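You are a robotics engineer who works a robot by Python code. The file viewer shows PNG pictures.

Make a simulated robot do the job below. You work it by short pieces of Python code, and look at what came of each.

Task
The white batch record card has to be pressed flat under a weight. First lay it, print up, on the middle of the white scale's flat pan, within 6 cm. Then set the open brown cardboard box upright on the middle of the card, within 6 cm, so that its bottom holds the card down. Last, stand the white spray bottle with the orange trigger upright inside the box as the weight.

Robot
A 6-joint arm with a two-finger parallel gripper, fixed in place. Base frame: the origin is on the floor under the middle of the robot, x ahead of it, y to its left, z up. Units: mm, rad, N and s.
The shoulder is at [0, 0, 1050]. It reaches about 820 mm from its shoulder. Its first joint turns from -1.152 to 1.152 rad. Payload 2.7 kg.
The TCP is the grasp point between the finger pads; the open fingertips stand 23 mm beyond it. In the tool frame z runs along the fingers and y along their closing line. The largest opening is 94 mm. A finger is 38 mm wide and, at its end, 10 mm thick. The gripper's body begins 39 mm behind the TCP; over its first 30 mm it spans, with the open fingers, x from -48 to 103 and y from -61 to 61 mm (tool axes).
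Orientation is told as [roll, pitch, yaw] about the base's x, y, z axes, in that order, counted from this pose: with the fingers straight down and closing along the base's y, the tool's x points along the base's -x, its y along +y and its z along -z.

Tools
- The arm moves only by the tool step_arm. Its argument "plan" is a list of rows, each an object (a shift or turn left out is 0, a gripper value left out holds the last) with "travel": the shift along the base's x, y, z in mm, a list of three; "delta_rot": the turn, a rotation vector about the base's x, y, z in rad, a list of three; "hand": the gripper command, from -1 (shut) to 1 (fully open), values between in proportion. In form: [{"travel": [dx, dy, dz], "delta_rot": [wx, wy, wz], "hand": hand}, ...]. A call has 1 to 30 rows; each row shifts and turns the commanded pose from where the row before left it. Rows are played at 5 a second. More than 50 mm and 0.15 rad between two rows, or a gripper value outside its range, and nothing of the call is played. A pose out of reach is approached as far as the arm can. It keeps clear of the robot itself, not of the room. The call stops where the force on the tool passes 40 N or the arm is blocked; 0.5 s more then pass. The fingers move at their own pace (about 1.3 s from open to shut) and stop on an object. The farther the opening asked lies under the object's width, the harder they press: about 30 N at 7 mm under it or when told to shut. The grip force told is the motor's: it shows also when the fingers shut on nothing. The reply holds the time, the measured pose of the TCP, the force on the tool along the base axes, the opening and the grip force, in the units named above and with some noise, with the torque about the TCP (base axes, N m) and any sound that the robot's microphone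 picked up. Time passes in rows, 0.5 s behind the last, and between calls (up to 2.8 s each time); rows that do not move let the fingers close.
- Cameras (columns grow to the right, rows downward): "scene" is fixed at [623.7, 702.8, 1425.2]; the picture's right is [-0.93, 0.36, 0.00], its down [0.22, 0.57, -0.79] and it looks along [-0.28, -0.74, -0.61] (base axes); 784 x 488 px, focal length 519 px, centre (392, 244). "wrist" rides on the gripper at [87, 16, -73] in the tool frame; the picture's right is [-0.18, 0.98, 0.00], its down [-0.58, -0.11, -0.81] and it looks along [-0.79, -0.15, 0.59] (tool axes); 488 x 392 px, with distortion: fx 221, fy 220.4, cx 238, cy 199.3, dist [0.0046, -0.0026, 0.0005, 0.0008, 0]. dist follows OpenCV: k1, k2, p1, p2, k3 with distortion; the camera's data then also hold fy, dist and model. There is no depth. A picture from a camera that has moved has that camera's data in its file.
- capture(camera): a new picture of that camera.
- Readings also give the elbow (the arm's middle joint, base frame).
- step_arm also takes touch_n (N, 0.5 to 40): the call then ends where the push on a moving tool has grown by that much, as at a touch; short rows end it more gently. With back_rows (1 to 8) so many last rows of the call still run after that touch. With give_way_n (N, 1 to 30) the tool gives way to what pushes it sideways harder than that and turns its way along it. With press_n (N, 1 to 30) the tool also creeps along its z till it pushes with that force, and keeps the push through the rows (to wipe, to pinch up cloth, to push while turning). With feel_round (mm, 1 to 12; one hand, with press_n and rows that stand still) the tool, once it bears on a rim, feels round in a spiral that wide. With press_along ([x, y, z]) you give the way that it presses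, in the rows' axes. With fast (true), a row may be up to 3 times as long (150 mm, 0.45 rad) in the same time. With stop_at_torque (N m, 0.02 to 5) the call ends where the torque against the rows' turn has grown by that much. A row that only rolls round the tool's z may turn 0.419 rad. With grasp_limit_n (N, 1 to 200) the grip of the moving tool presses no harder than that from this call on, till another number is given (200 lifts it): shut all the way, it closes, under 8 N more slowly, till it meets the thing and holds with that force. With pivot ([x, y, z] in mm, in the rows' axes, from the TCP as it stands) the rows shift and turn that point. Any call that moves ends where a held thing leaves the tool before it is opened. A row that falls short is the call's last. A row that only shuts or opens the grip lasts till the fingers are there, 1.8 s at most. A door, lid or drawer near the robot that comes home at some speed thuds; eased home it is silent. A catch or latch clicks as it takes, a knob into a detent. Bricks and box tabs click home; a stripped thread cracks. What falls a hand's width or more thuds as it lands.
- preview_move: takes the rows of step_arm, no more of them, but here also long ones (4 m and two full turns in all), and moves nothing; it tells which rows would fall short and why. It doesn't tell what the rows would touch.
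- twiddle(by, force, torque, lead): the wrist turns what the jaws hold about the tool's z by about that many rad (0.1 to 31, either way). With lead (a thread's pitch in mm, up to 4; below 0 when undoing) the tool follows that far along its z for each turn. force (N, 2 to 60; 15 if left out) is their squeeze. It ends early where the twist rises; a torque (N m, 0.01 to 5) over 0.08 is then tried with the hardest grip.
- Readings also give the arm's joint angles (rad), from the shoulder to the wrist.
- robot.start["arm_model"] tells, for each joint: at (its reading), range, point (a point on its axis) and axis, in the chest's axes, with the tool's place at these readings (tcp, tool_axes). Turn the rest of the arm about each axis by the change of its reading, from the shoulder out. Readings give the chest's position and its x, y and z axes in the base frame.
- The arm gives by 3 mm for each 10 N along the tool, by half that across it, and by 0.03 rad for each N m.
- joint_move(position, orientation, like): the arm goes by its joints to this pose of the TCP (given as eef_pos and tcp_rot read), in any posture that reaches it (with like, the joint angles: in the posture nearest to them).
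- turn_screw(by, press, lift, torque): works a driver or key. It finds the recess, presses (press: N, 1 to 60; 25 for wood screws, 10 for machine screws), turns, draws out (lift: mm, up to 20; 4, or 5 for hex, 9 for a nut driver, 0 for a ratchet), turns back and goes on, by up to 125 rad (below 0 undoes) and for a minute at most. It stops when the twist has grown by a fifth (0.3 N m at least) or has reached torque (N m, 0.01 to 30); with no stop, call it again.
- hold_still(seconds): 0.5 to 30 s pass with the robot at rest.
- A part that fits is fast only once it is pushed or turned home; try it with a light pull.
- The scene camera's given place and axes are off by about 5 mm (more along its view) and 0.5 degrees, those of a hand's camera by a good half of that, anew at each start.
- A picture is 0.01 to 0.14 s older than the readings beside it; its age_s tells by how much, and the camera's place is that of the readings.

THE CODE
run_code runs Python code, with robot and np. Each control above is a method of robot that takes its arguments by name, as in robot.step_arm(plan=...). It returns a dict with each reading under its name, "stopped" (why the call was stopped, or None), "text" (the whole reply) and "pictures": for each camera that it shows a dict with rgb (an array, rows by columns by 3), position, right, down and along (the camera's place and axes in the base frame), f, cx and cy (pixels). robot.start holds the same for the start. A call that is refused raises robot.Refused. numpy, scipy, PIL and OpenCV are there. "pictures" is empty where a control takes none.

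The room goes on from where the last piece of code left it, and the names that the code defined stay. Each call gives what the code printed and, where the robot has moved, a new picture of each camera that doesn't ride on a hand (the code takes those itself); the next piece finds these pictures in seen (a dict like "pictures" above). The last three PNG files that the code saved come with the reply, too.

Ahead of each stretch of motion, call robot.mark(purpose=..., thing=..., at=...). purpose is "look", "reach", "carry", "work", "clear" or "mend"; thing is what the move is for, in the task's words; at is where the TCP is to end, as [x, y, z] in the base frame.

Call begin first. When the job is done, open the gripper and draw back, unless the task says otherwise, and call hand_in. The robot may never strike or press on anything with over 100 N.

Request:
begin()

```text
The code runs in /workdir/runs/start0.
time: 0.0
eef_pos: [357.7, 130.8, 1111.9]
tcp_rot: [0.001, -0.001, 0.002]
ft_force: [0.1, 0.5, 0.4]
ft_torque: [0.01, 0.0, 0.02]
opening: 94.1
finger_force: 0.0
joint angles: [-0.478, 0.119, 0.0, 1.794, 0.0, 1.227, 0.476]
elbow: [58.2, 32.8, 1366.8]
chest position: [-0.4, -1.1, 1050.7]
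chest axes: [[1.0, 0.0, 0.0], [0.0, 1.0, 0.0], [0.0, 0.0, 1.0]]
at 0 s; pictures: scene
```

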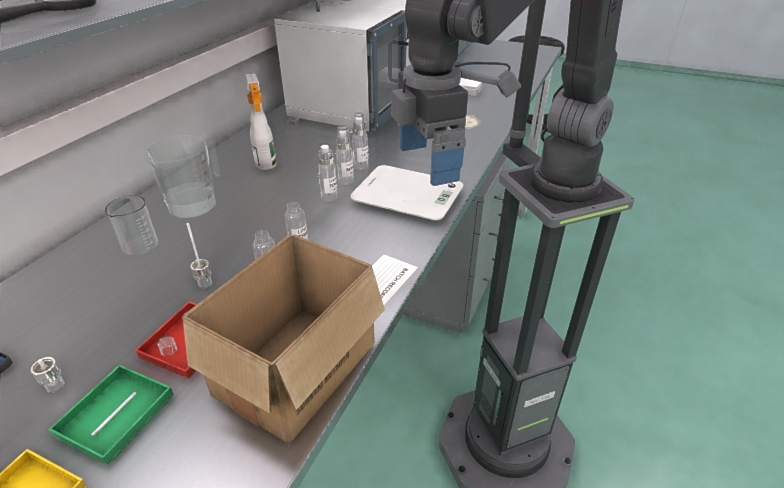

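```python
from PIL import Image
import cv2
print({k:v for k,v in robot.start.items() if k!='pictures'})
s=robot.capture(camera='scene')
w=robot.capture(camera='wrist')
S0=s['pictures']['scene']; W0=w['pictures']['wrist']
print({k:v for k,v in S0.items() if k!='rgb'})
print({k:v for k,v in W0.items() if k!='rgb'})
Image.fromarray(S0['rgb']).resize((1568,976),Image.LANCZOS).save('s.png')
Image.fromarray(W0['rgb']).resize((976,784),Image.LANCZOS).save('w.png')
```

```text
{'stopped': None, 'text': 'time: 0.0\neef_pos: [357.7, 130.8, 1111.9]\ntcp_rot: [0.001, -0.001, 0.002]\nft_force: [0.1, 0.5, 0.4]\nft_torque: [0.01, 0.0, 0.02]\nopening: 94.1\nfinger_force: 0.0\njoint angles: [-0.478, 0.119, 0.0, 1.794, 0.0, 1.227, 0.476]\nelbow: [58.2, 32.8, 1366.8]\nchest position: [-0.4, -1.1, 1050.7]\nchest axes: [[1.0, 0.0, 0.0], [0.0, 1.0, 0.0], [0.0, 0.0, 1.0]]', 'time': 0.0, 'eef_pos': [357.7, 130.8, 1111.9], 'tcp_rot': [0.001, -0.001, 0.002], 'ft_force': [0.1, 0.5, 0.4], 'ft_torque': [0.01, 0.0, 0.02], 'opening': 94.1, 'finger_force': 0.0, 'joint angles': [-0.478, 0.119, 0.0, 1.794, 0.0, 1.227, 0.476], 'elbow': [58.2, 32.8, 1366.8], 'chest position': [-0.4, -1.1, 1050.7], 'chest axes': [[1.0, 0.0, 0.0], [0.0, 1.0, 0.0], [0.0, 0.0, 1.0]], 'arm_model': {'at': [-0.47822, 0.11851, 0.0, 1.79367, 0.0, 1.22662, 0.47682], 'range': [[-1.11701, 1.11701], [-1.46608, 2.05949], [0.0, 0.0], [0.03491, 2.56563], [-2.86234, 2.86234], [-2.00713, 2.00713], [-3.00197, 3.00197]], 'point': [[0.0, 0.0, -117.0], [0.0, 0.0, 0.0], [10.1, 5.2, 95.3], [58.5, 30.3, 314.4], [152.5, 79.0, 306.7], [356.9, 130.3, 233.9], [357.1, 130.3, 168.9]], 'axis': [[0.0, 0.0, -1.0], [-0.4602, 0.8878, 0.0], [0.0, 0.0, 0.0], [-0.4602, 0.8878, 0.0], [0.8366, 0.4336, -0.3347], [-0.4602, 0.8878, 0.0], [0.0026, 0.0013, -1.0]], 'slides':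 [False, False, False, False, False, False, False], 'tcp': [357.4, 130.5, 61.9], 'tool_axes': [[-1.0, -0.0014, -0.0026], [-0.0014, 1.0, 0.0013], [0.0026, 0.0013, -1.0]]}}
{'position': array([ 623.7,  702.8, 1425.2]), 'right': array([-0.9347,  0.3554,  0.    ]), 'down': array([ 0.216 ,  0.5682, -0.794 ]), 'along': array([-0.2822, -0.7422, -0.6079]), 'f': 518.7, 'cx': 392.0, 'cy': 244.0, 'age_s': 0.032}
{'position': array([ 268.3,  145.6, 1184.3]), 'right': array([1.822e-01, 9.833e-01, 7.000e-04]), 'down': array([ 0.5807, -0.1081,  0.807 ]), 'along': array([ 0.7935, -0.1466, -0.5907]), 'f': 221.0, 'cx': 238.0, 'cy': 199.3, 'fy': 220.4, 'dist': array([ 0.0046, -0.0026,  0.0005,  0.0008,  0.    ]), 'model': 'radial', 'age_s': 0.039}
at 0 s; pictures: s.png, w.png
```

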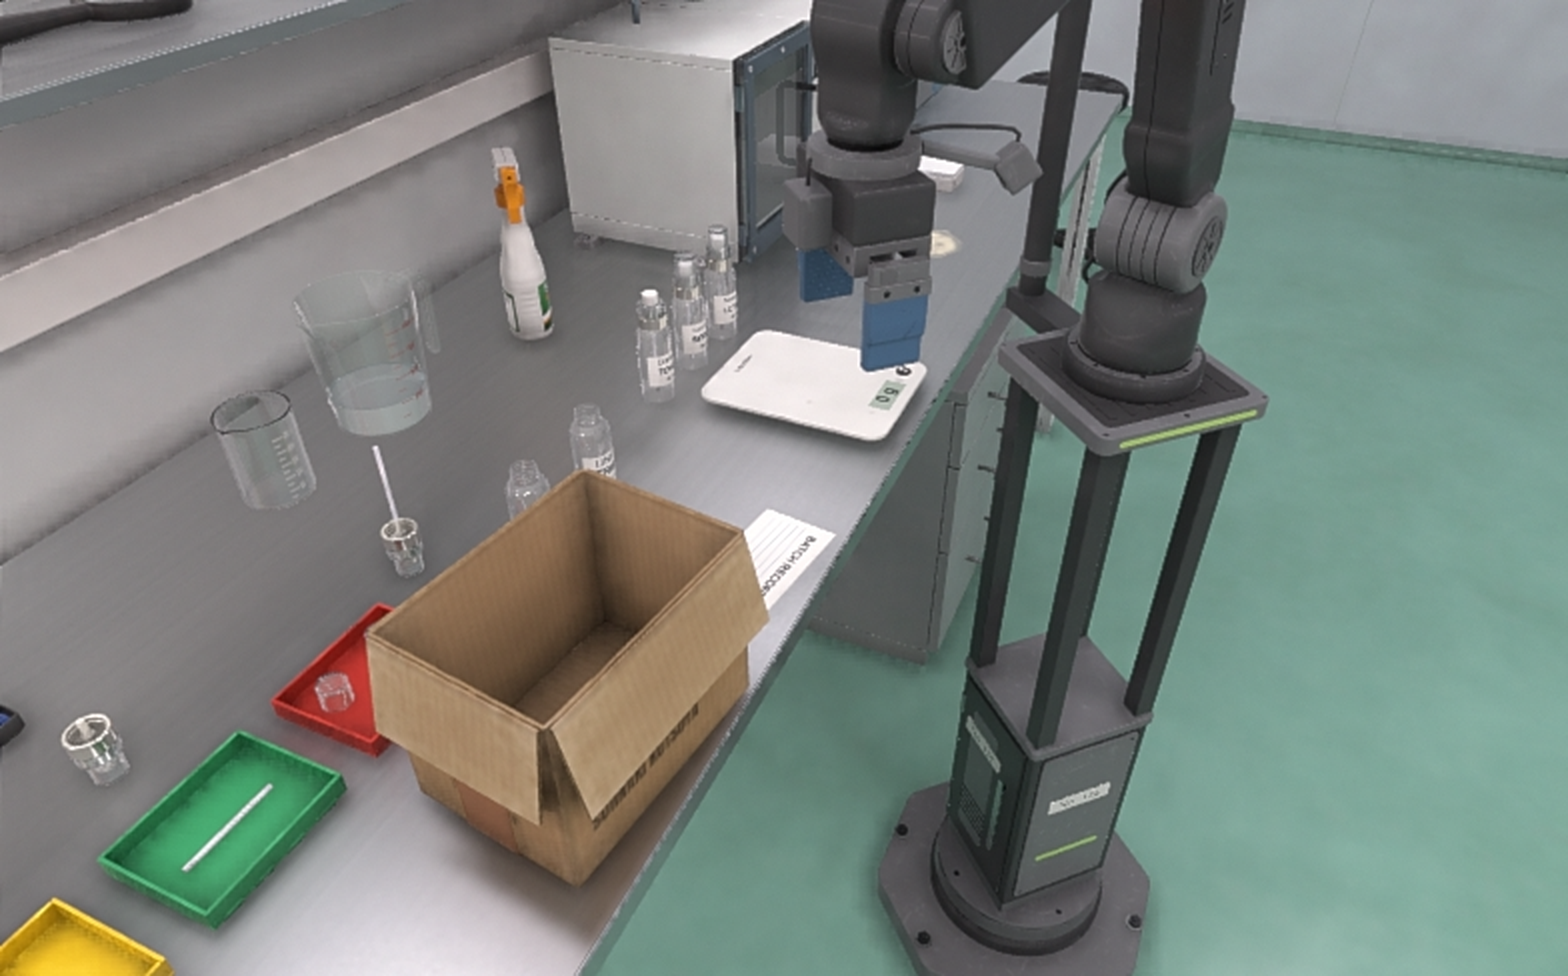

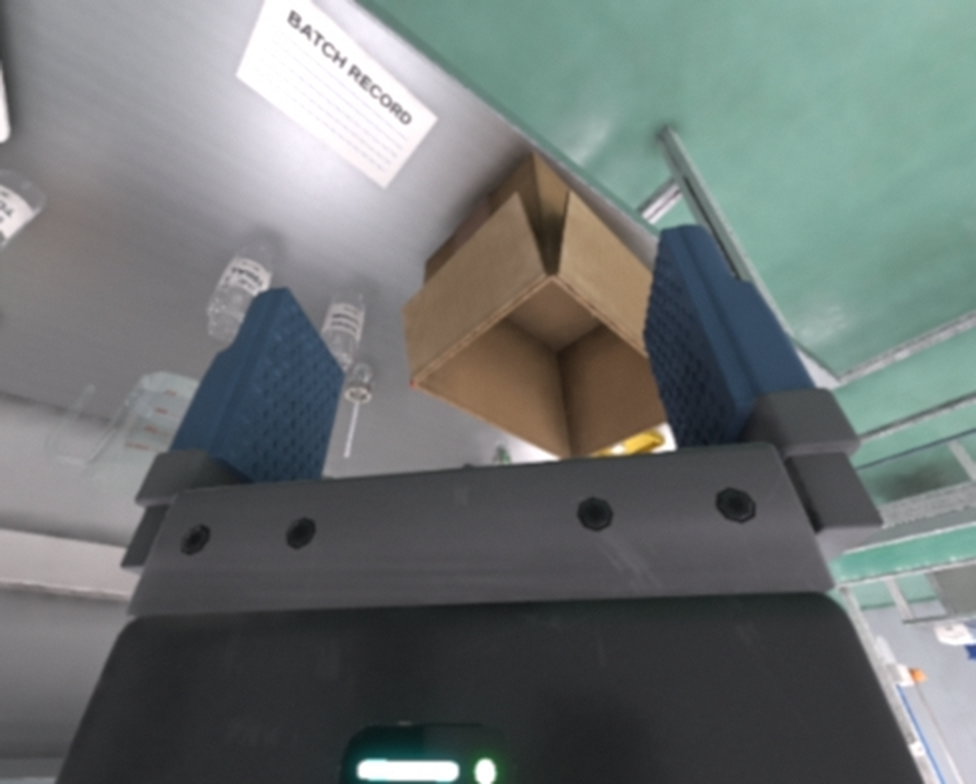

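```python
def ray(P,u,v):
    if 'dist' in P:
        K=np.array([[P['f'],0,P['cx']],[0,P['fy'],P['cy']],[0,0,1]])
        x,y=cv2.undistortPoints(np.array([[[u,v]]],float),K,np.array(P['dist']))[0,0]
    else:
        x=(u-P['cx'])/P['f'];y=(v-P['cy'])/P['f']
    d=x*np.array(P['right'])+y*np.array(P['down'])+np.array(P['along'])
    return np.array(P['position'],float),d/np.linalg.norm(d)
def onz(P,u,v,z):
    o,d=ray(P,u,v); return o+d*(z-o[2])/d[2]
def tri(*obs):
    A=np.zeros((3,3));b=np.zeros(3);R=[ray(*o) for o in obs]
    for o,d in R:
        M=np.eye(3)-np.outer(d,d);A+=M;b+=M@o
    p=np.linalg.solve(A,b)
    return p.round(1),[round(float(np.linalg.norm(np.cross(p-o,d))),1) for o,d in R]
def proj(P,p):
    q=np.array(p,float)-P['position']
    c=np.array([q@P['right'],q@P['down'],q@P['along']])
    if 'dist' in P:
        K=np.array([[P['f'],0,P['cx']],[0,P['fy'],P['cy']],[0,0,1]])
        return cv2.projectPoints(c[None],np.zeros(3),np.zeros(3),K,np.array(P['dist']))[0][0,0]
    return np.array([P['cx']+P['f']*c[0]/c[2],P['cy']+P['f']*c[1]/c[2]])
from PIL import ImageDraw
def crop(P,x0,y0,x1,y1,k,name,step=10,pts=()):
    im=Image.fromarray(P['rgb']).crop((x0,y0,x1,y1)).resize(((x1-x0)*k,(y1-y0)*k),Image.BICUBIC)
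    d=ImageDraw.Draw(im)
    for x in range((x0//step+1)*step,x1,step):
        X=(x-x0+.5)*k; d.line([(X,0),(X,8)],fill='red'); d.text((X+2,8),str(x),fill='red')
    for y in range((y0//step+1)*step,y1,step):
        Y=(y-y0+.5)*k; d.line([(0,Y),(8,Y)],fill='red'); d.text((10,Y-4),str(y),fill='red')
    for p in pts:
        u,v=proj(P,p); X=(u-x0+.5)*k;Y=(v-y0+.5)*k
        d.ellipse([X-3,Y-3,X+3,Y+3],outline='magenta')
    im.save(name)
def avgcap(cam,n=6):
    L=[robot.capture(camera=cam)['pictures'][cam] for i in range(n)]
    P=dict(L[0]);P['rgb']=np.mean([l['rgb'] for l in L],0).round().astype(np.uint8)
    for k in('position','right','down','along'):P[k]=np.mean([l[k] for l in L],0)
    return P
S0=avgcap('scene');W0=avgcap('wrist')
crop(S0,340,150,480,320,7,'a.png')
crop(W0,100,0,340,240,5,'b.png')
crop(S0,170,220,400,450,5,'c.png')
```

```text
at 0 s; pictures: a.png, b.png, c.png
```

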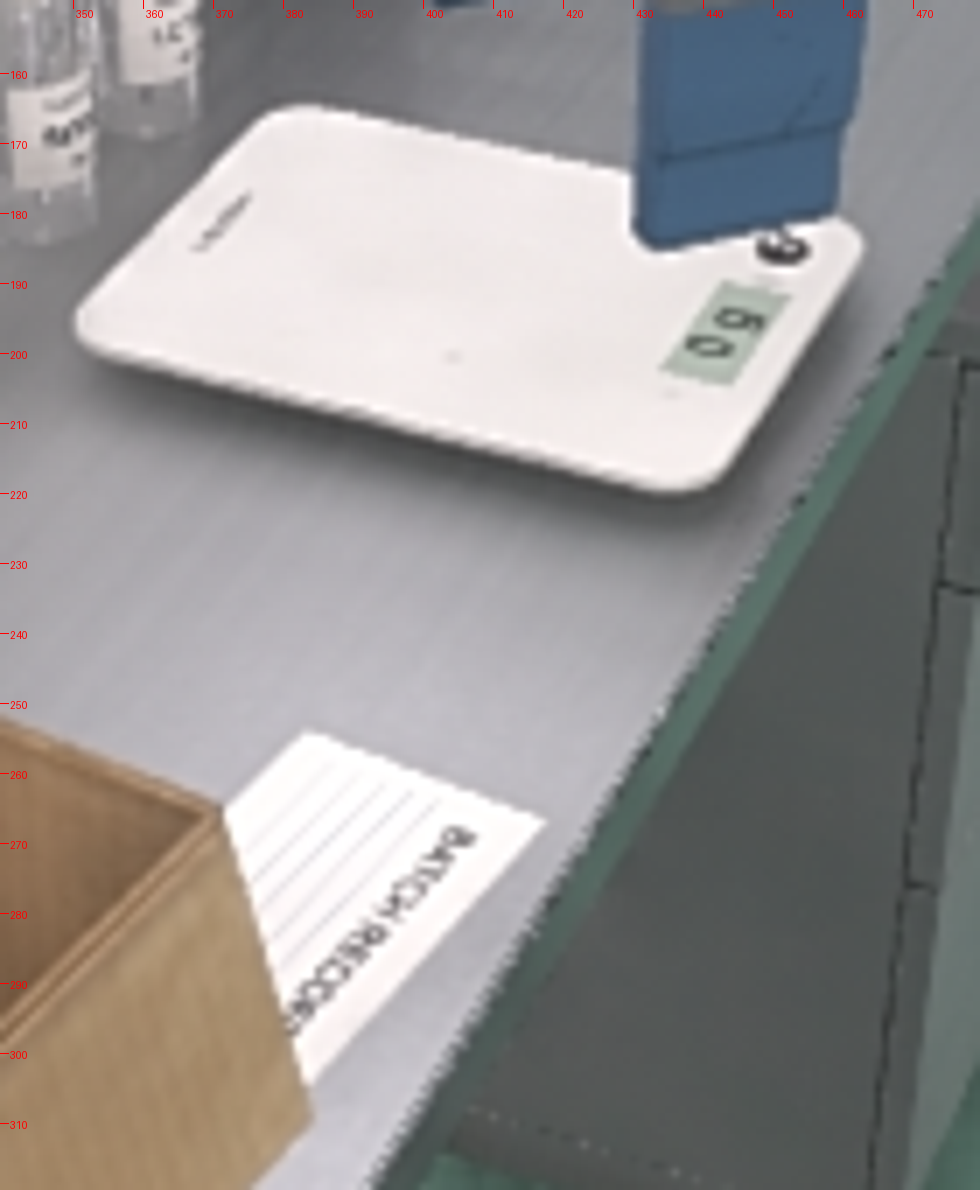

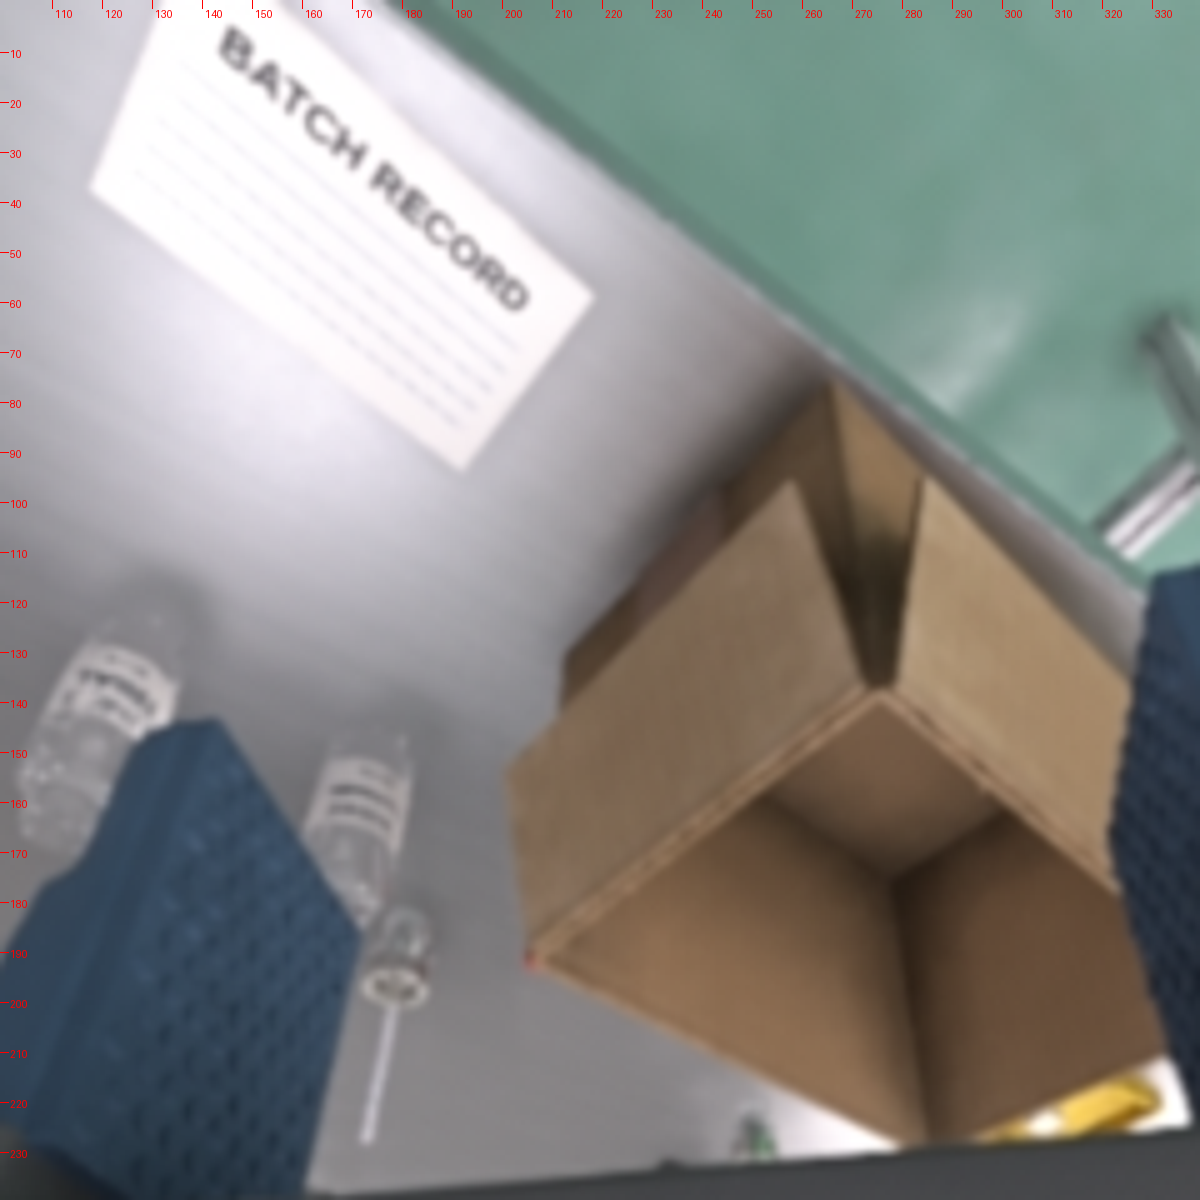

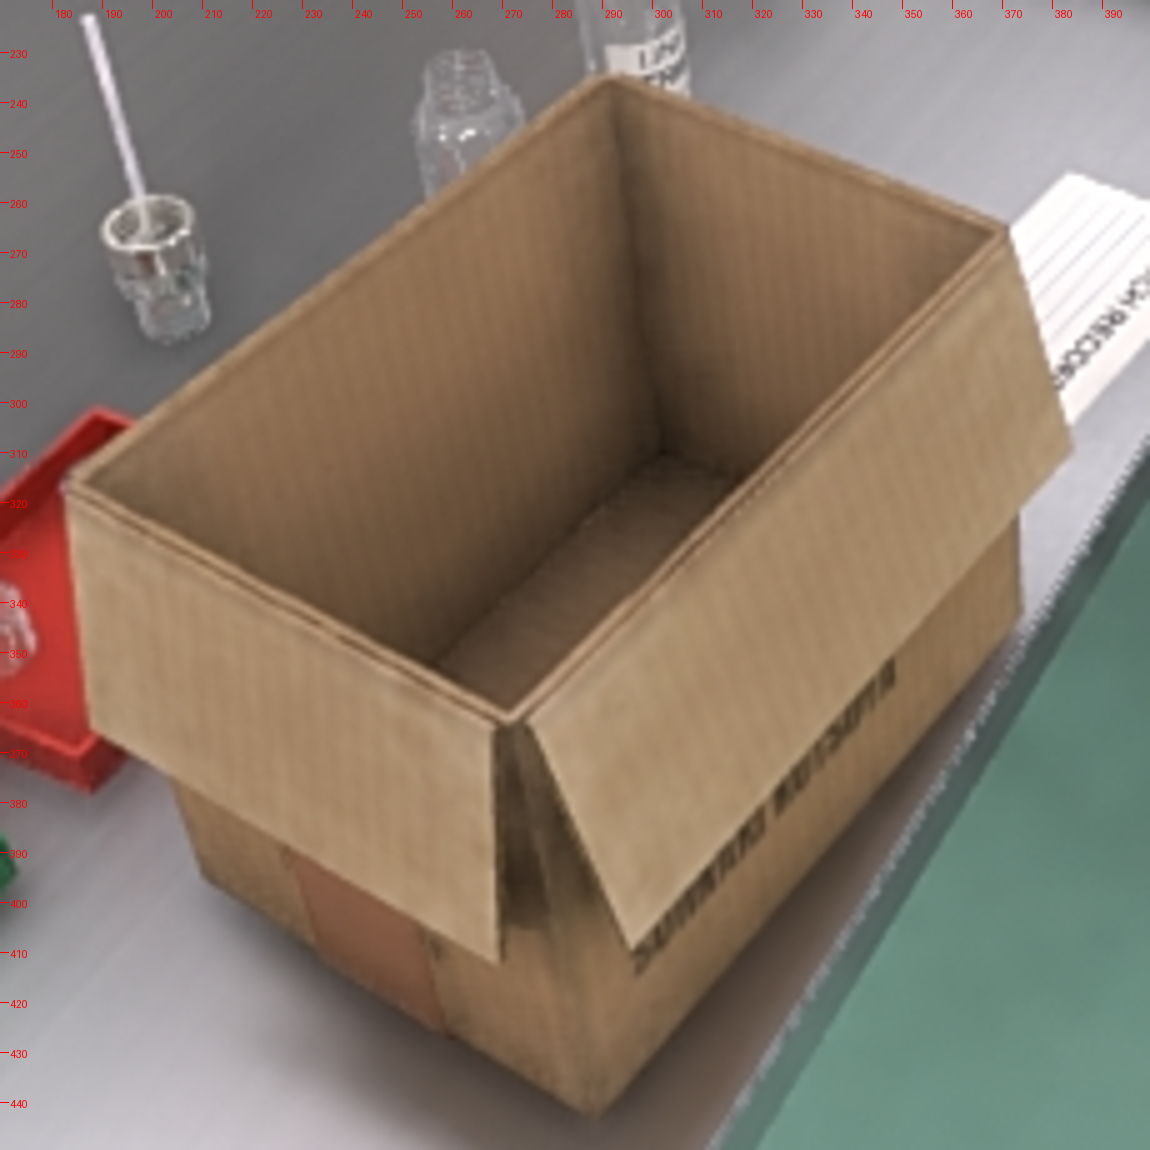

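```python
print('card BL',tri((S0,383.5,253.5),(W0,117,37)))
print('box bottom near',tri((S0,374,341.5),(W0,265.8,75)))
print('box top A',tri((S0,370.5,265),(W0,275.5,137)))
print('box top B',tri((S0,290.5,234),(W0,205.5,191)))
print('box flap',tri((S0,384,309.5),(W0,284.5,94.5)))
print('straw',tri((S0,186.7,222.5),(W0,172.5,227.5)))
crop(S0,220,50,400,220,6,'a.png')
crop(S0,235,65,290,180,10,'b.png',5)
```

```text
card BL (array([355.5, -55. , 787.9]), [2.3, 2.3])
box bottom near (array([450. , 160.6, 793. ]), [1.5, 1.5])
box top A (array([451.9, 160.9, 954.4]), [1.8, 1.8])
box top B (array([542. ,  41.4, 952.6]), [3.3, 3.3])
box flap (array([439.9, 181.3, 880.7]), [1.8, 1.8])
straw (array([693.1, -89. , 926.6]), [3.2, 3.2])
at 0 s; pictures: a.png, b.png
```

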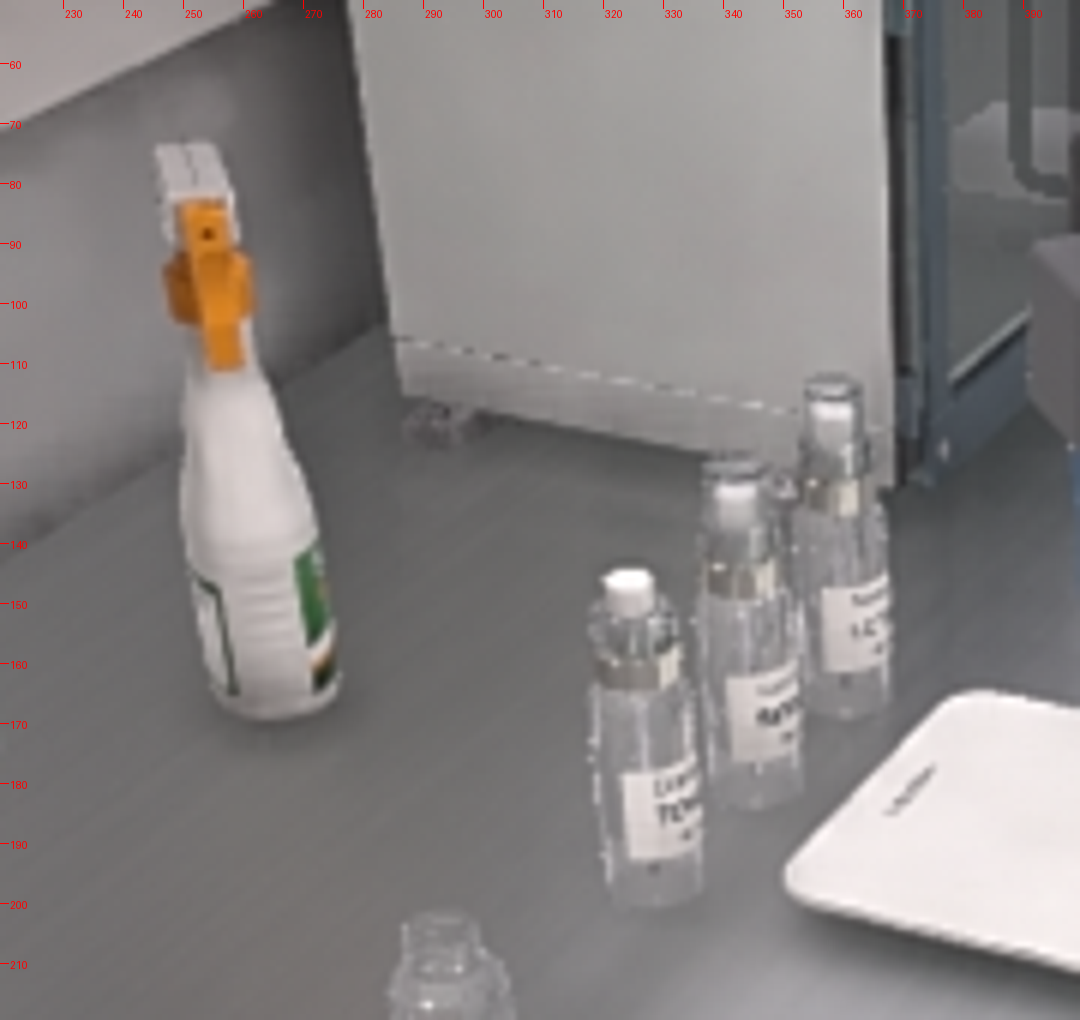

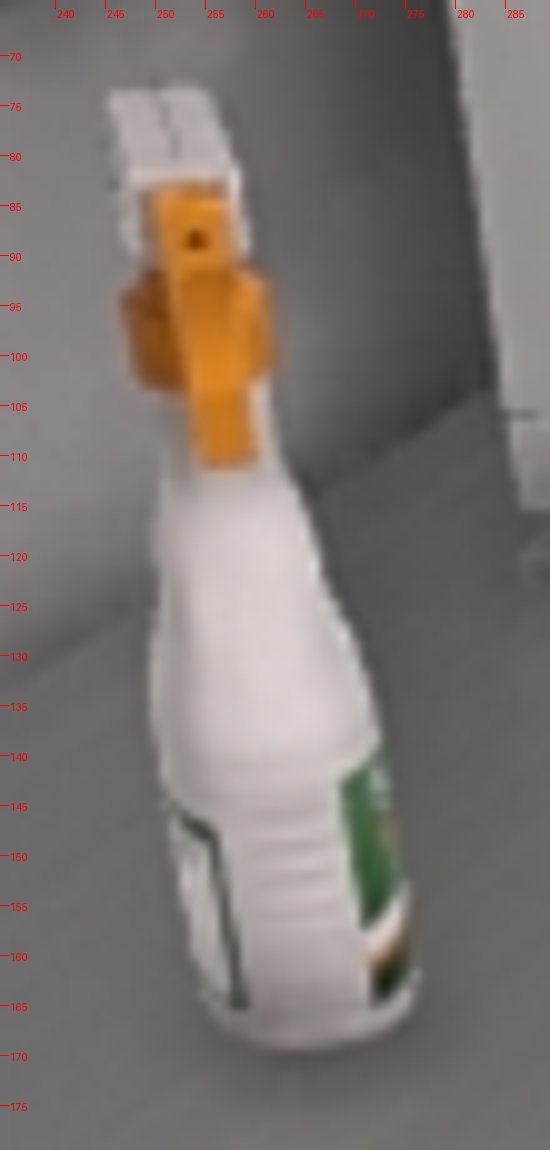

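```python
np.set_printoptions(precision=1,suppress=True)
ZT=790
for n,P,u,v,z in [('cardBL',W0,117,37,ZT),('cardBR',W0,192,94,ZT),('cardTR',W0,218.7,59,ZT),('cardBL s',S0,383.5,253.5,ZT),('cardTL s',S0,417.7,267,ZT),
 ('edge w',W0,177,0,ZT),('edge w',W0,328,117,ZT),('edge s',S0,392.5,319,ZT),('edge s',S0,479,179,ZT),('edge s',S0,311,449,ZT),
 ('boxA',S0,370.5,265,953),('boxB',S0,290.5,234,953),('boxC',S0,183,316.5,953),('boxD',S0,271,364,953),('boxDb',S0,288,443,ZT),('boxCb',S0,210,394.5,ZT),('boxAb',S0,374,341.5,ZT),
 ('sc',S0,347,197,808),('sc',S0,379,163,808),('sc',S0,465,181,808),('sc',S0,440,220.5,808),
 ('spray front',S0,265,169,ZT),('spray c',S0,264.5,162,ZT),('b1',S0,328.5,196,ZT),('b2',S0,345.5,180,ZT),('b3',S0,360.5,165,ZT),('b4',W0,130,122,ZT),('b5',W0,175,148,ZT),('wall',S0,282,104,ZT),('wall',S0,0,282,ZT)]:
    print(n,onz(P,u,v,z))
def top(P,z,name,xr=(100,900),yr=(-700,500),k=1.0):
    xs=np.arange(xr[1],xr[0],-1/k);ys=np.arange(yr[1],yr[0],-1/k)
    X,Y=np.meshgrid(xs,ys,indexing='ij')
    q=np.stack([X,Y,np.full_like(X,z)],-1)-P['position']
    cz=q@P['along'];x=q@P['right']/cz;y=q@P['down']/cz
    if 'dist' in P:
        k1,k2,p1,p2,_=P['dist'];r=x*x+y*y;f=1+k1*r+k2*r*r
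        x,y=x*f+2*p1*x*y+p2*(r+2*x*x),y*f+p1*(r+2*y*y)+2*p2*x*y
        cz=np.where(r>4,-1,cz)
    U=np.where(cz>0,P['cx']+P['f']*x,-9);V=P['cy']+P.get('fy',P['f'])*y
    im=Image.fromarray(cv2.remap(P['rgb'],U.astype('f4'),V.astype('f4'),cv2.INTER_CUBIC))
    d=ImageDraw.Draw(im);st=100 if k<2 else 20
    for x in range(-(-xr[0]//st)*st,xr[1],st):
        d.text((0,(xr[1]-x)*k),str(x),fill='red')
        for y in range(-(-yr[0]//st)*st,yr[1],st):
            a,b=(yr[1]-y)*k,(xr[1]-x)*k; d.ellipse([a-1,b-1,a+1,b+1],fill='red'); d.text((a,0),str(y),fill='red')
    im.save(name)
top(S0,ZT,'a.png');top(W0,ZT,'b.png')
```

```text
cardBL [356.8 -55.9 790. ]
cardBR [461.4  24.5 790. ]
cardTR [414.   87.1 790. ]
cardBL s [355.4 -49.9 790. ]
cardTL s [308.7  12.  790. ]
edge w [333.4  49.8 790. ]
edge w [556.2 275.4 790. ]
edge s [402.3 123.  790. ]
edge s [  41.4 -239.   790. ]
edge s [588.6 307.8 790. ]
boxA [450.5 161.3 953. ]
boxB [541.3  47.2 953. ]
boxC [705.6 173.4 953. ]
boxD [615.2 289.  953. ]
boxDb [615.4 288.3 790. ]
boxCb [705.9 170.8 790. ]
boxAb [448.2 159.4 790. ]
sc [ 369.6 -246.7  808. ]
sc [ 250.6 -368.4  808. ]
sc [  92.8 -215.8  808. ]
sc [215.3 -90.4 808. ]
spray front [ 514.7 -471.2  790. ]
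spray c [ 509.7 -507.9  790. ]
b1 [ 400.5 -293.6  790. ]
b2 [ 343.4 -348.7  790. ]
b3 [ 286.7 -406.4  790. ]
b4 [ 494.1 -120.2  790. ]
b5 [575.3 -57.9 790. ]
wall [ 394.1 -864.1  790. ]
wall [1043.3 -221.4  790. ]
at 0 s; pictures: a.png, b.png
```

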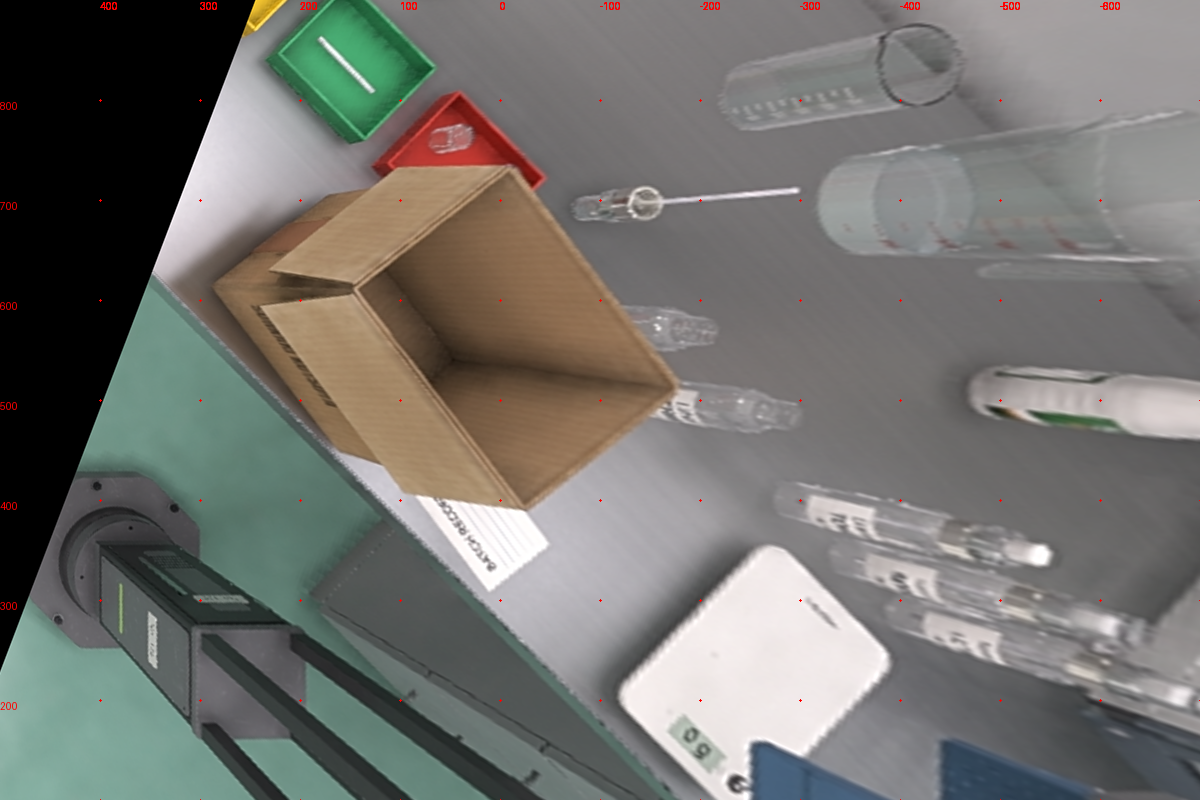

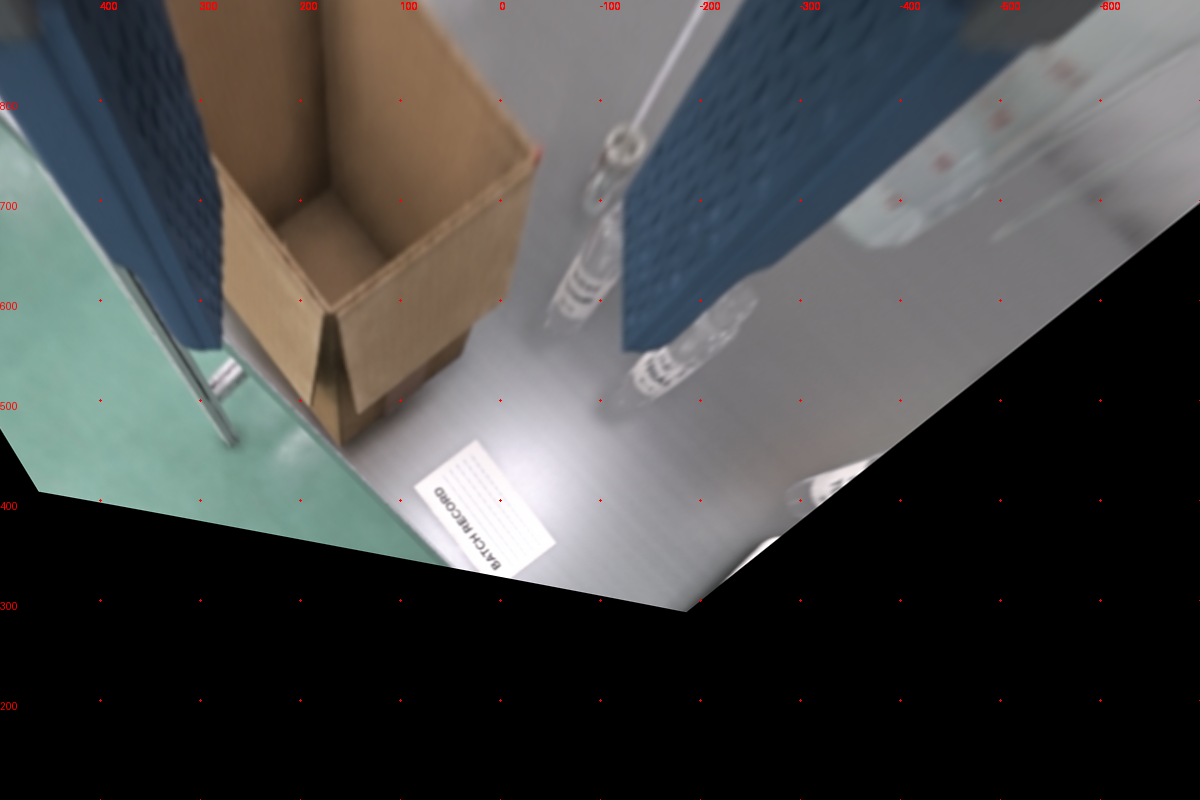

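```python
from scipy.spatial.transform import Rotation as Rot, Slerp
from scipy.interpolate import PchipInterpolator
R0=np.diag([-1.,1,-1])
def Rof(rpy): return Rot.from_euler('xyz',rpy).as_matrix()@R0
def rpy(R): return Rot.from_matrix(R@R0).as_euler('xyz')
def Rdown(deg): return Rof([0,0,np.radians(deg)])
last=robot.start
def cur(): return np.array(last['eef_pos'],float),Rof(last['tcp_rot'])
def show(r):
    print({k:r.get(k) for k in('time','eef_pos','tcp_rot','ft_force','ft_torque','opening','finger_force','joint angles','stopped')})
    ex=[l for l in r['text'].split('\n') if not l.startswith(('time','eef_pos','tcp_rot','ft_force','ft_torque','opening','finger_force','joint angles','elbow','chest'))]
    if ex: print(ex)
def path(way,v=35,w=0.11,hand=None,start=None,smooth=25):
    p0,Ra=start or cur()
    P=[p0]+[np.array(a[0],float) for a in way];Rs=[Ra]
    for a in way: Rs.append(a[1] if a[1] is not None else Rs[-1])
    Q=Rot.from_matrix(np.array(Rs))
    T=np.cumsum([0]+[max(np.linalg.norm(P[i+1]-P[i])/v,(Q[i+1]*Q[i].inv()).magnitude()/w,1e-3) for i in range(len(way))])
    e=min(2,int(T[-1])); n=int(np.ceil(T[-1]))+e
    sp=np.array([min(1,(i+1)/(e+1),(n-i)/(e+1)) for i in range(n)])
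    t=np.clip(np.r_[0,np.cumsum(sp)]/sp.sum()*T[-1],0,T[-1])
    pp=PchipInterpolator(T,np.array(P))(t);qq=Slerp(T,Q)(t)
    rows=[{'travel':(pp[i+1]-pp[i]).tolist(),'delta_rot':(qq[i+1]*qq[i].inv()).as_rotvec().tolist()} for i in range(n)]
    if hand is not None: rows[0]['hand']=hand
    path.pp,path.qq=pp,qq
    return rows
def run(rows,**k):
    global last
    for i in range(0,len(rows),30):
        last=robot.step_arm(plan=rows[i:i+30],**k)
        if last['stopped']: break
    show(last); return last
def H(mm): return float(np.clip(mm/47-1,-1,1))
robot.mark(purpose='reach',thing='white batch record card',at=[385,16,813])
rows=path([([383,18,900],Rdown(37.5))])
print(len(rows),robot.preview_move(plan=rows)['text'])
run(rows)
W1=avgcap('wrist');crop(W1,0,0,488,260,3,'a.png',20)
```

```text
9 every row is in reach
{'time': 2.3, 'eef_pos': [381.6, 17.1, 899.2], 'tcp_rot': [-0.001, 0.002, 0.656], 'ft_force': [0.4, 0.2, -0.5], 'ft_torque': [-0.04, 0.01, 0.01], 'opening': 94.1, 'finger_force': 0.0, 'joint angles': [-0.176, 0.489, 0.0, 2.053, -0.002, 0.602, -0.478], 'stopped': None}
["joints allow a turn about the tool's z of: [3.491, -2.443]"]
at 2 s; pictures: scene, a.png
```

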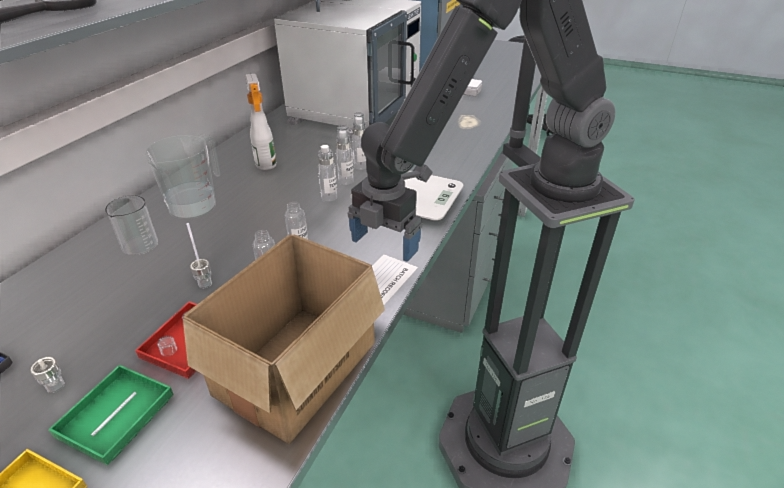

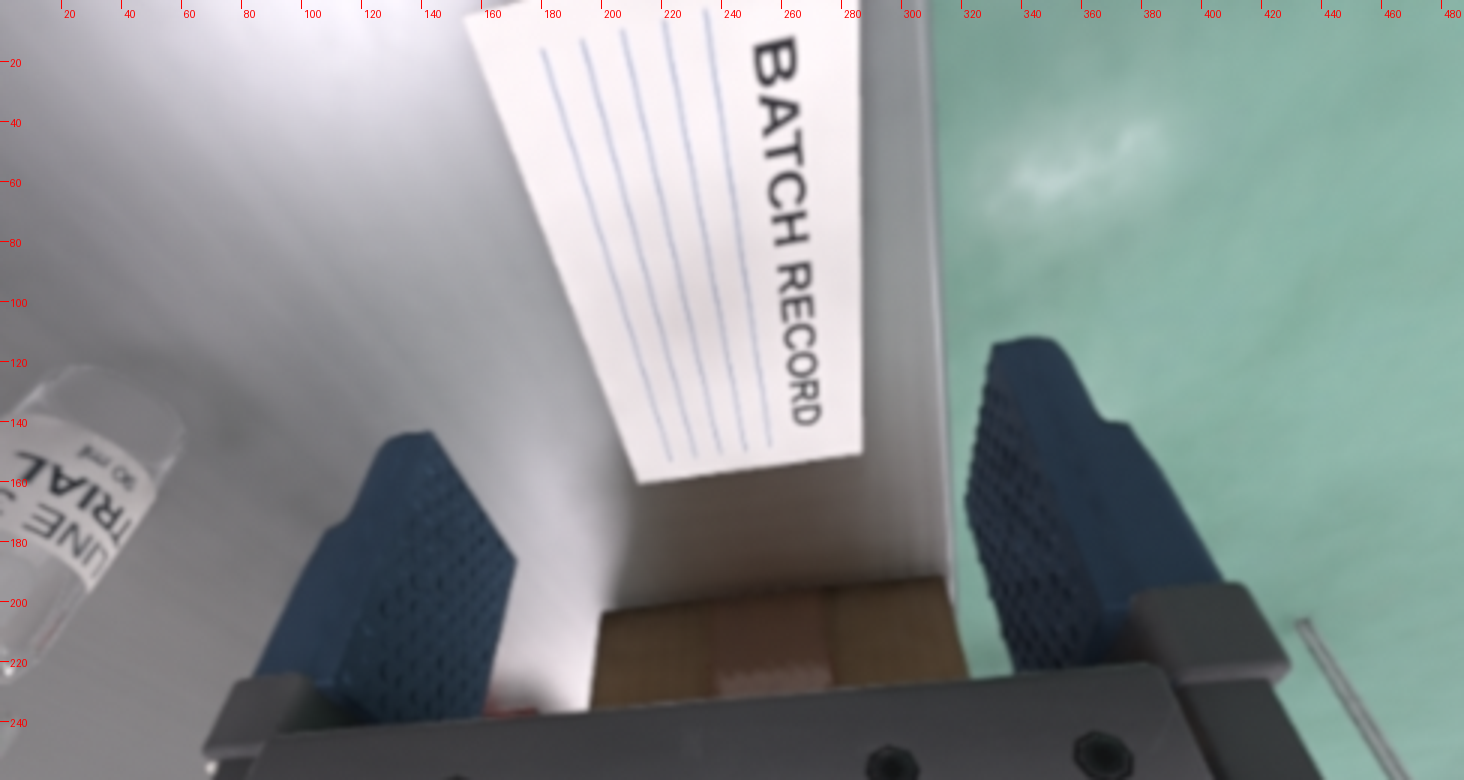

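```python
S1=seen['scene']
print('BL',tri((W0,117,37),(W1,154,5.3)))
print('BR',tri((W0,192,94),(W1,212.3,160.7)))
print('TR',tri((W0,218.7,59),(W1,287,150.5)))
print('boxA',tri((W0,265.8,75),(W1,314,191.5)))
print('boxB',tri((W0,212,131),(W1,200,203.5)))
for z in(790,795,800):
    a=[onz(W1,u,v,z) for u,v in[(154,5.3),(212.3,160.7),(287,150.5),(286.3,0)]]
    print(z,a,np.linalg.norm(a[1]-a[0]),np.linalg.norm(a[2]-a[1]),np.degrees(np.arctan2(*(a[1]-a[0])[1::-1])),np.degrees(np.arctan2(*(a[2]-a[3])[1::-1])),(a[0]+a[2])/2)
p,R=cur()
tips=[p+R@np.array([x,y,23]) for x in(-19,19) for y in(-47,47,-57,57)]
crop(W1,100,90,400,220,5,'a.png',10,tips)
top(W1,795,'b.png',(280,520),(-100,160),4)
```

```text
BL (array([355.9, -50.3, 802.8]), [2.0, 2.0])
BR (array([456.8,  27.3, 803.7]), [2.3, 2.3])
TR (array([411. ,  88.3, 803. ]), [1.8, 1.8])
boxA (array([449. , 158.6, 802.9]), [2.2, 2.2])
boxB (array([537.3,  41.1, 804.1]), [1.4, 1.4])
790 [array([362.1, -53. , 790. ]), array([472.1,  30.4, 790. ]), array([421.5,  96.7, 790. ]), array([321.8,  20.8, 790. ])] 138.0249695355682 83.37495081720434 37.199698278177586 37.28598647127978 [391.8  21.8 790. ]
795 [array([360.5, -52.2, 795. ]), array([467.5,  29. , 795. ]), array([418.2,  93.4, 795. ]), array([321.3,  19.6, 795. ])] 134.27225149490565 81.10809516692689 37.199698278177586 37.285986471279784 [389.4  20.6 795. ]
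800 [array([358.9, -51.4, 800. ]), array([462.8,  27.5, 800. ]), array([415. ,  90.2, 800. ]), array([320.8,  18.4, 800. ])] 130.51953345424306 78.84123951664942 37.1996982781776 37.285986471279784 [386.9  19.4 800. ]
at 2 s; pictures: a.png, b.png
```

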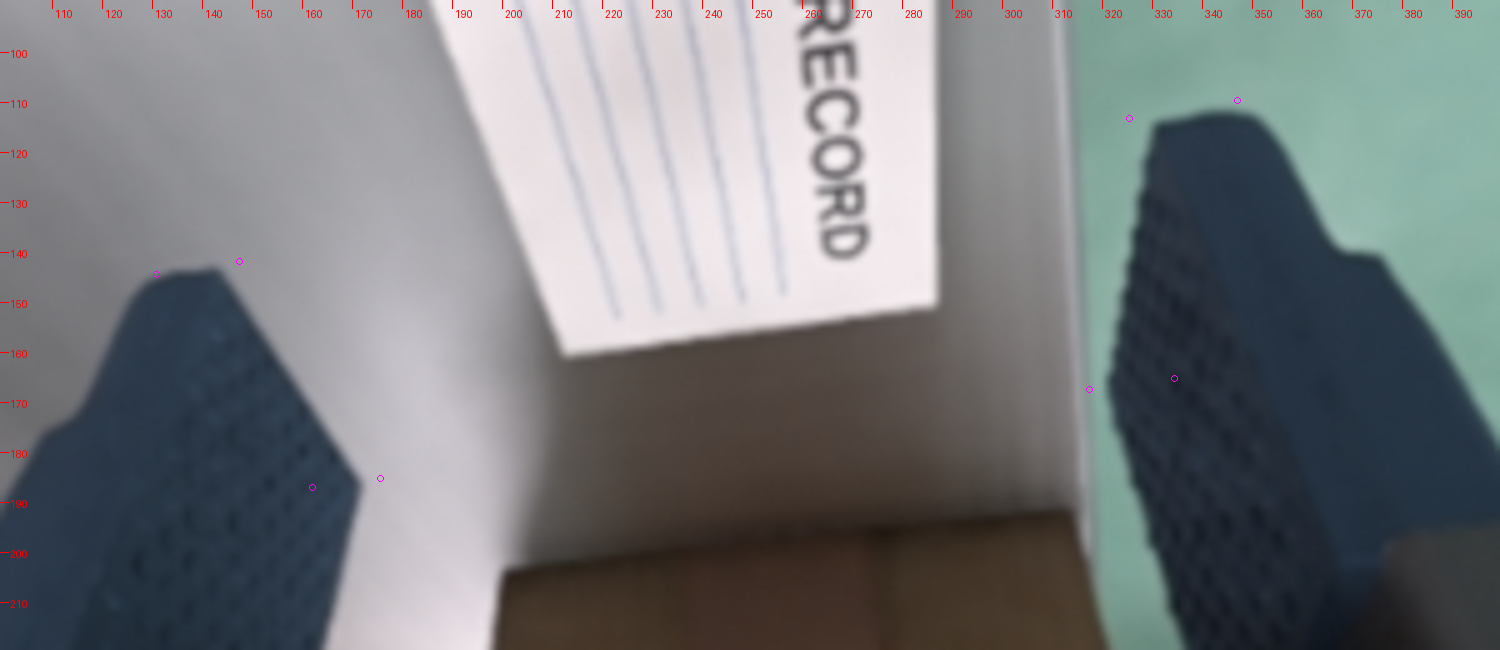

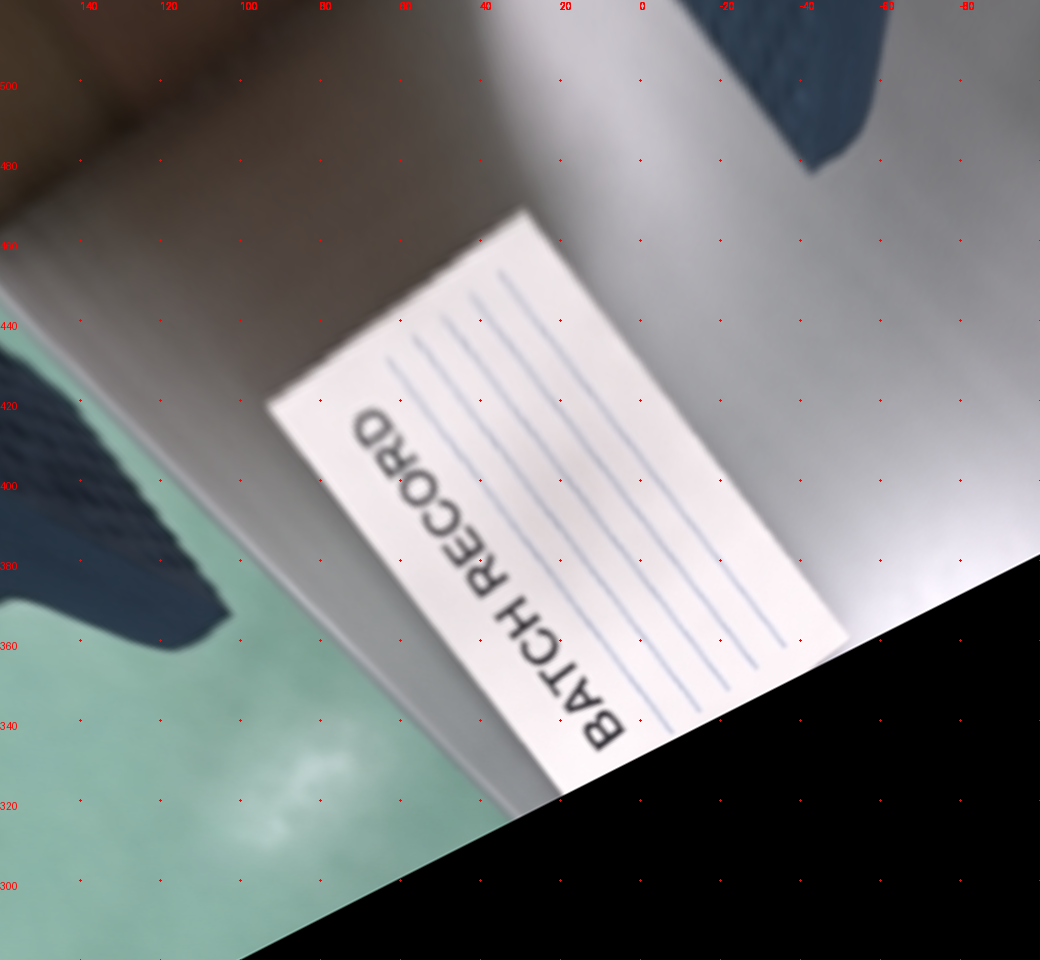

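```python
robot.mark(purpose='reach',thing='white batch record card',at=[385,18.5,826])
run(path([([385,18.5,838],Rdown(37.3))],v=25))
run([{'travel':[0,0,-2]}]*12,touch_n=3)
W2=avgcap('wrist');crop(W2,0,0,488,260,3,'a.png',20)
```

```text
{'time': 3.8, 'eef_pos': [385.4, 18.2, 838.0], 'tcp_rot': [0.0, 0.002, 0.654], 'ft_force': [-0.6, 0.0, -0.4], 'ft_torque': [-0.01, 0.02, -0.01], 'opening': 94.1, 'finger_force': 0.1, 'joint angles': [-0.175, 0.66, 0.0, 2.033, -0.003, 0.45, -0.475], 'stopped': None}
["joints allow a turn about the tool's z of: [3.491, -2.443]"]
{'time': 6.1, 'eef_pos': [387.3, 18.9, 825.2], 'tcp_rot': [-0.002, 0.001, 0.654], 'ft_force': [-0.8, -0.2, 0.8], 'ft_torque': [0.01, 0.02, 0.01], 'opening': 94.1, 'finger_force': 0.0, 'joint angles': [-0.176, 0.695, 0.0, 2.025, -0.005, 0.422, -0.471], 'stopped': "stopped in row 9: the force on the tool changed by as much as was asked; the commanded pose now lies on the row's line, as far along as the tool got"}
["joints allow a turn about the tool's z of: [3.491, -2.443]", "stopped in row 9: the force on the tool changed by as much as was asked; the commanded pose now lies on the row's line, as far along as the tool got"]
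at 6 s; pictures: scene, a.png
```

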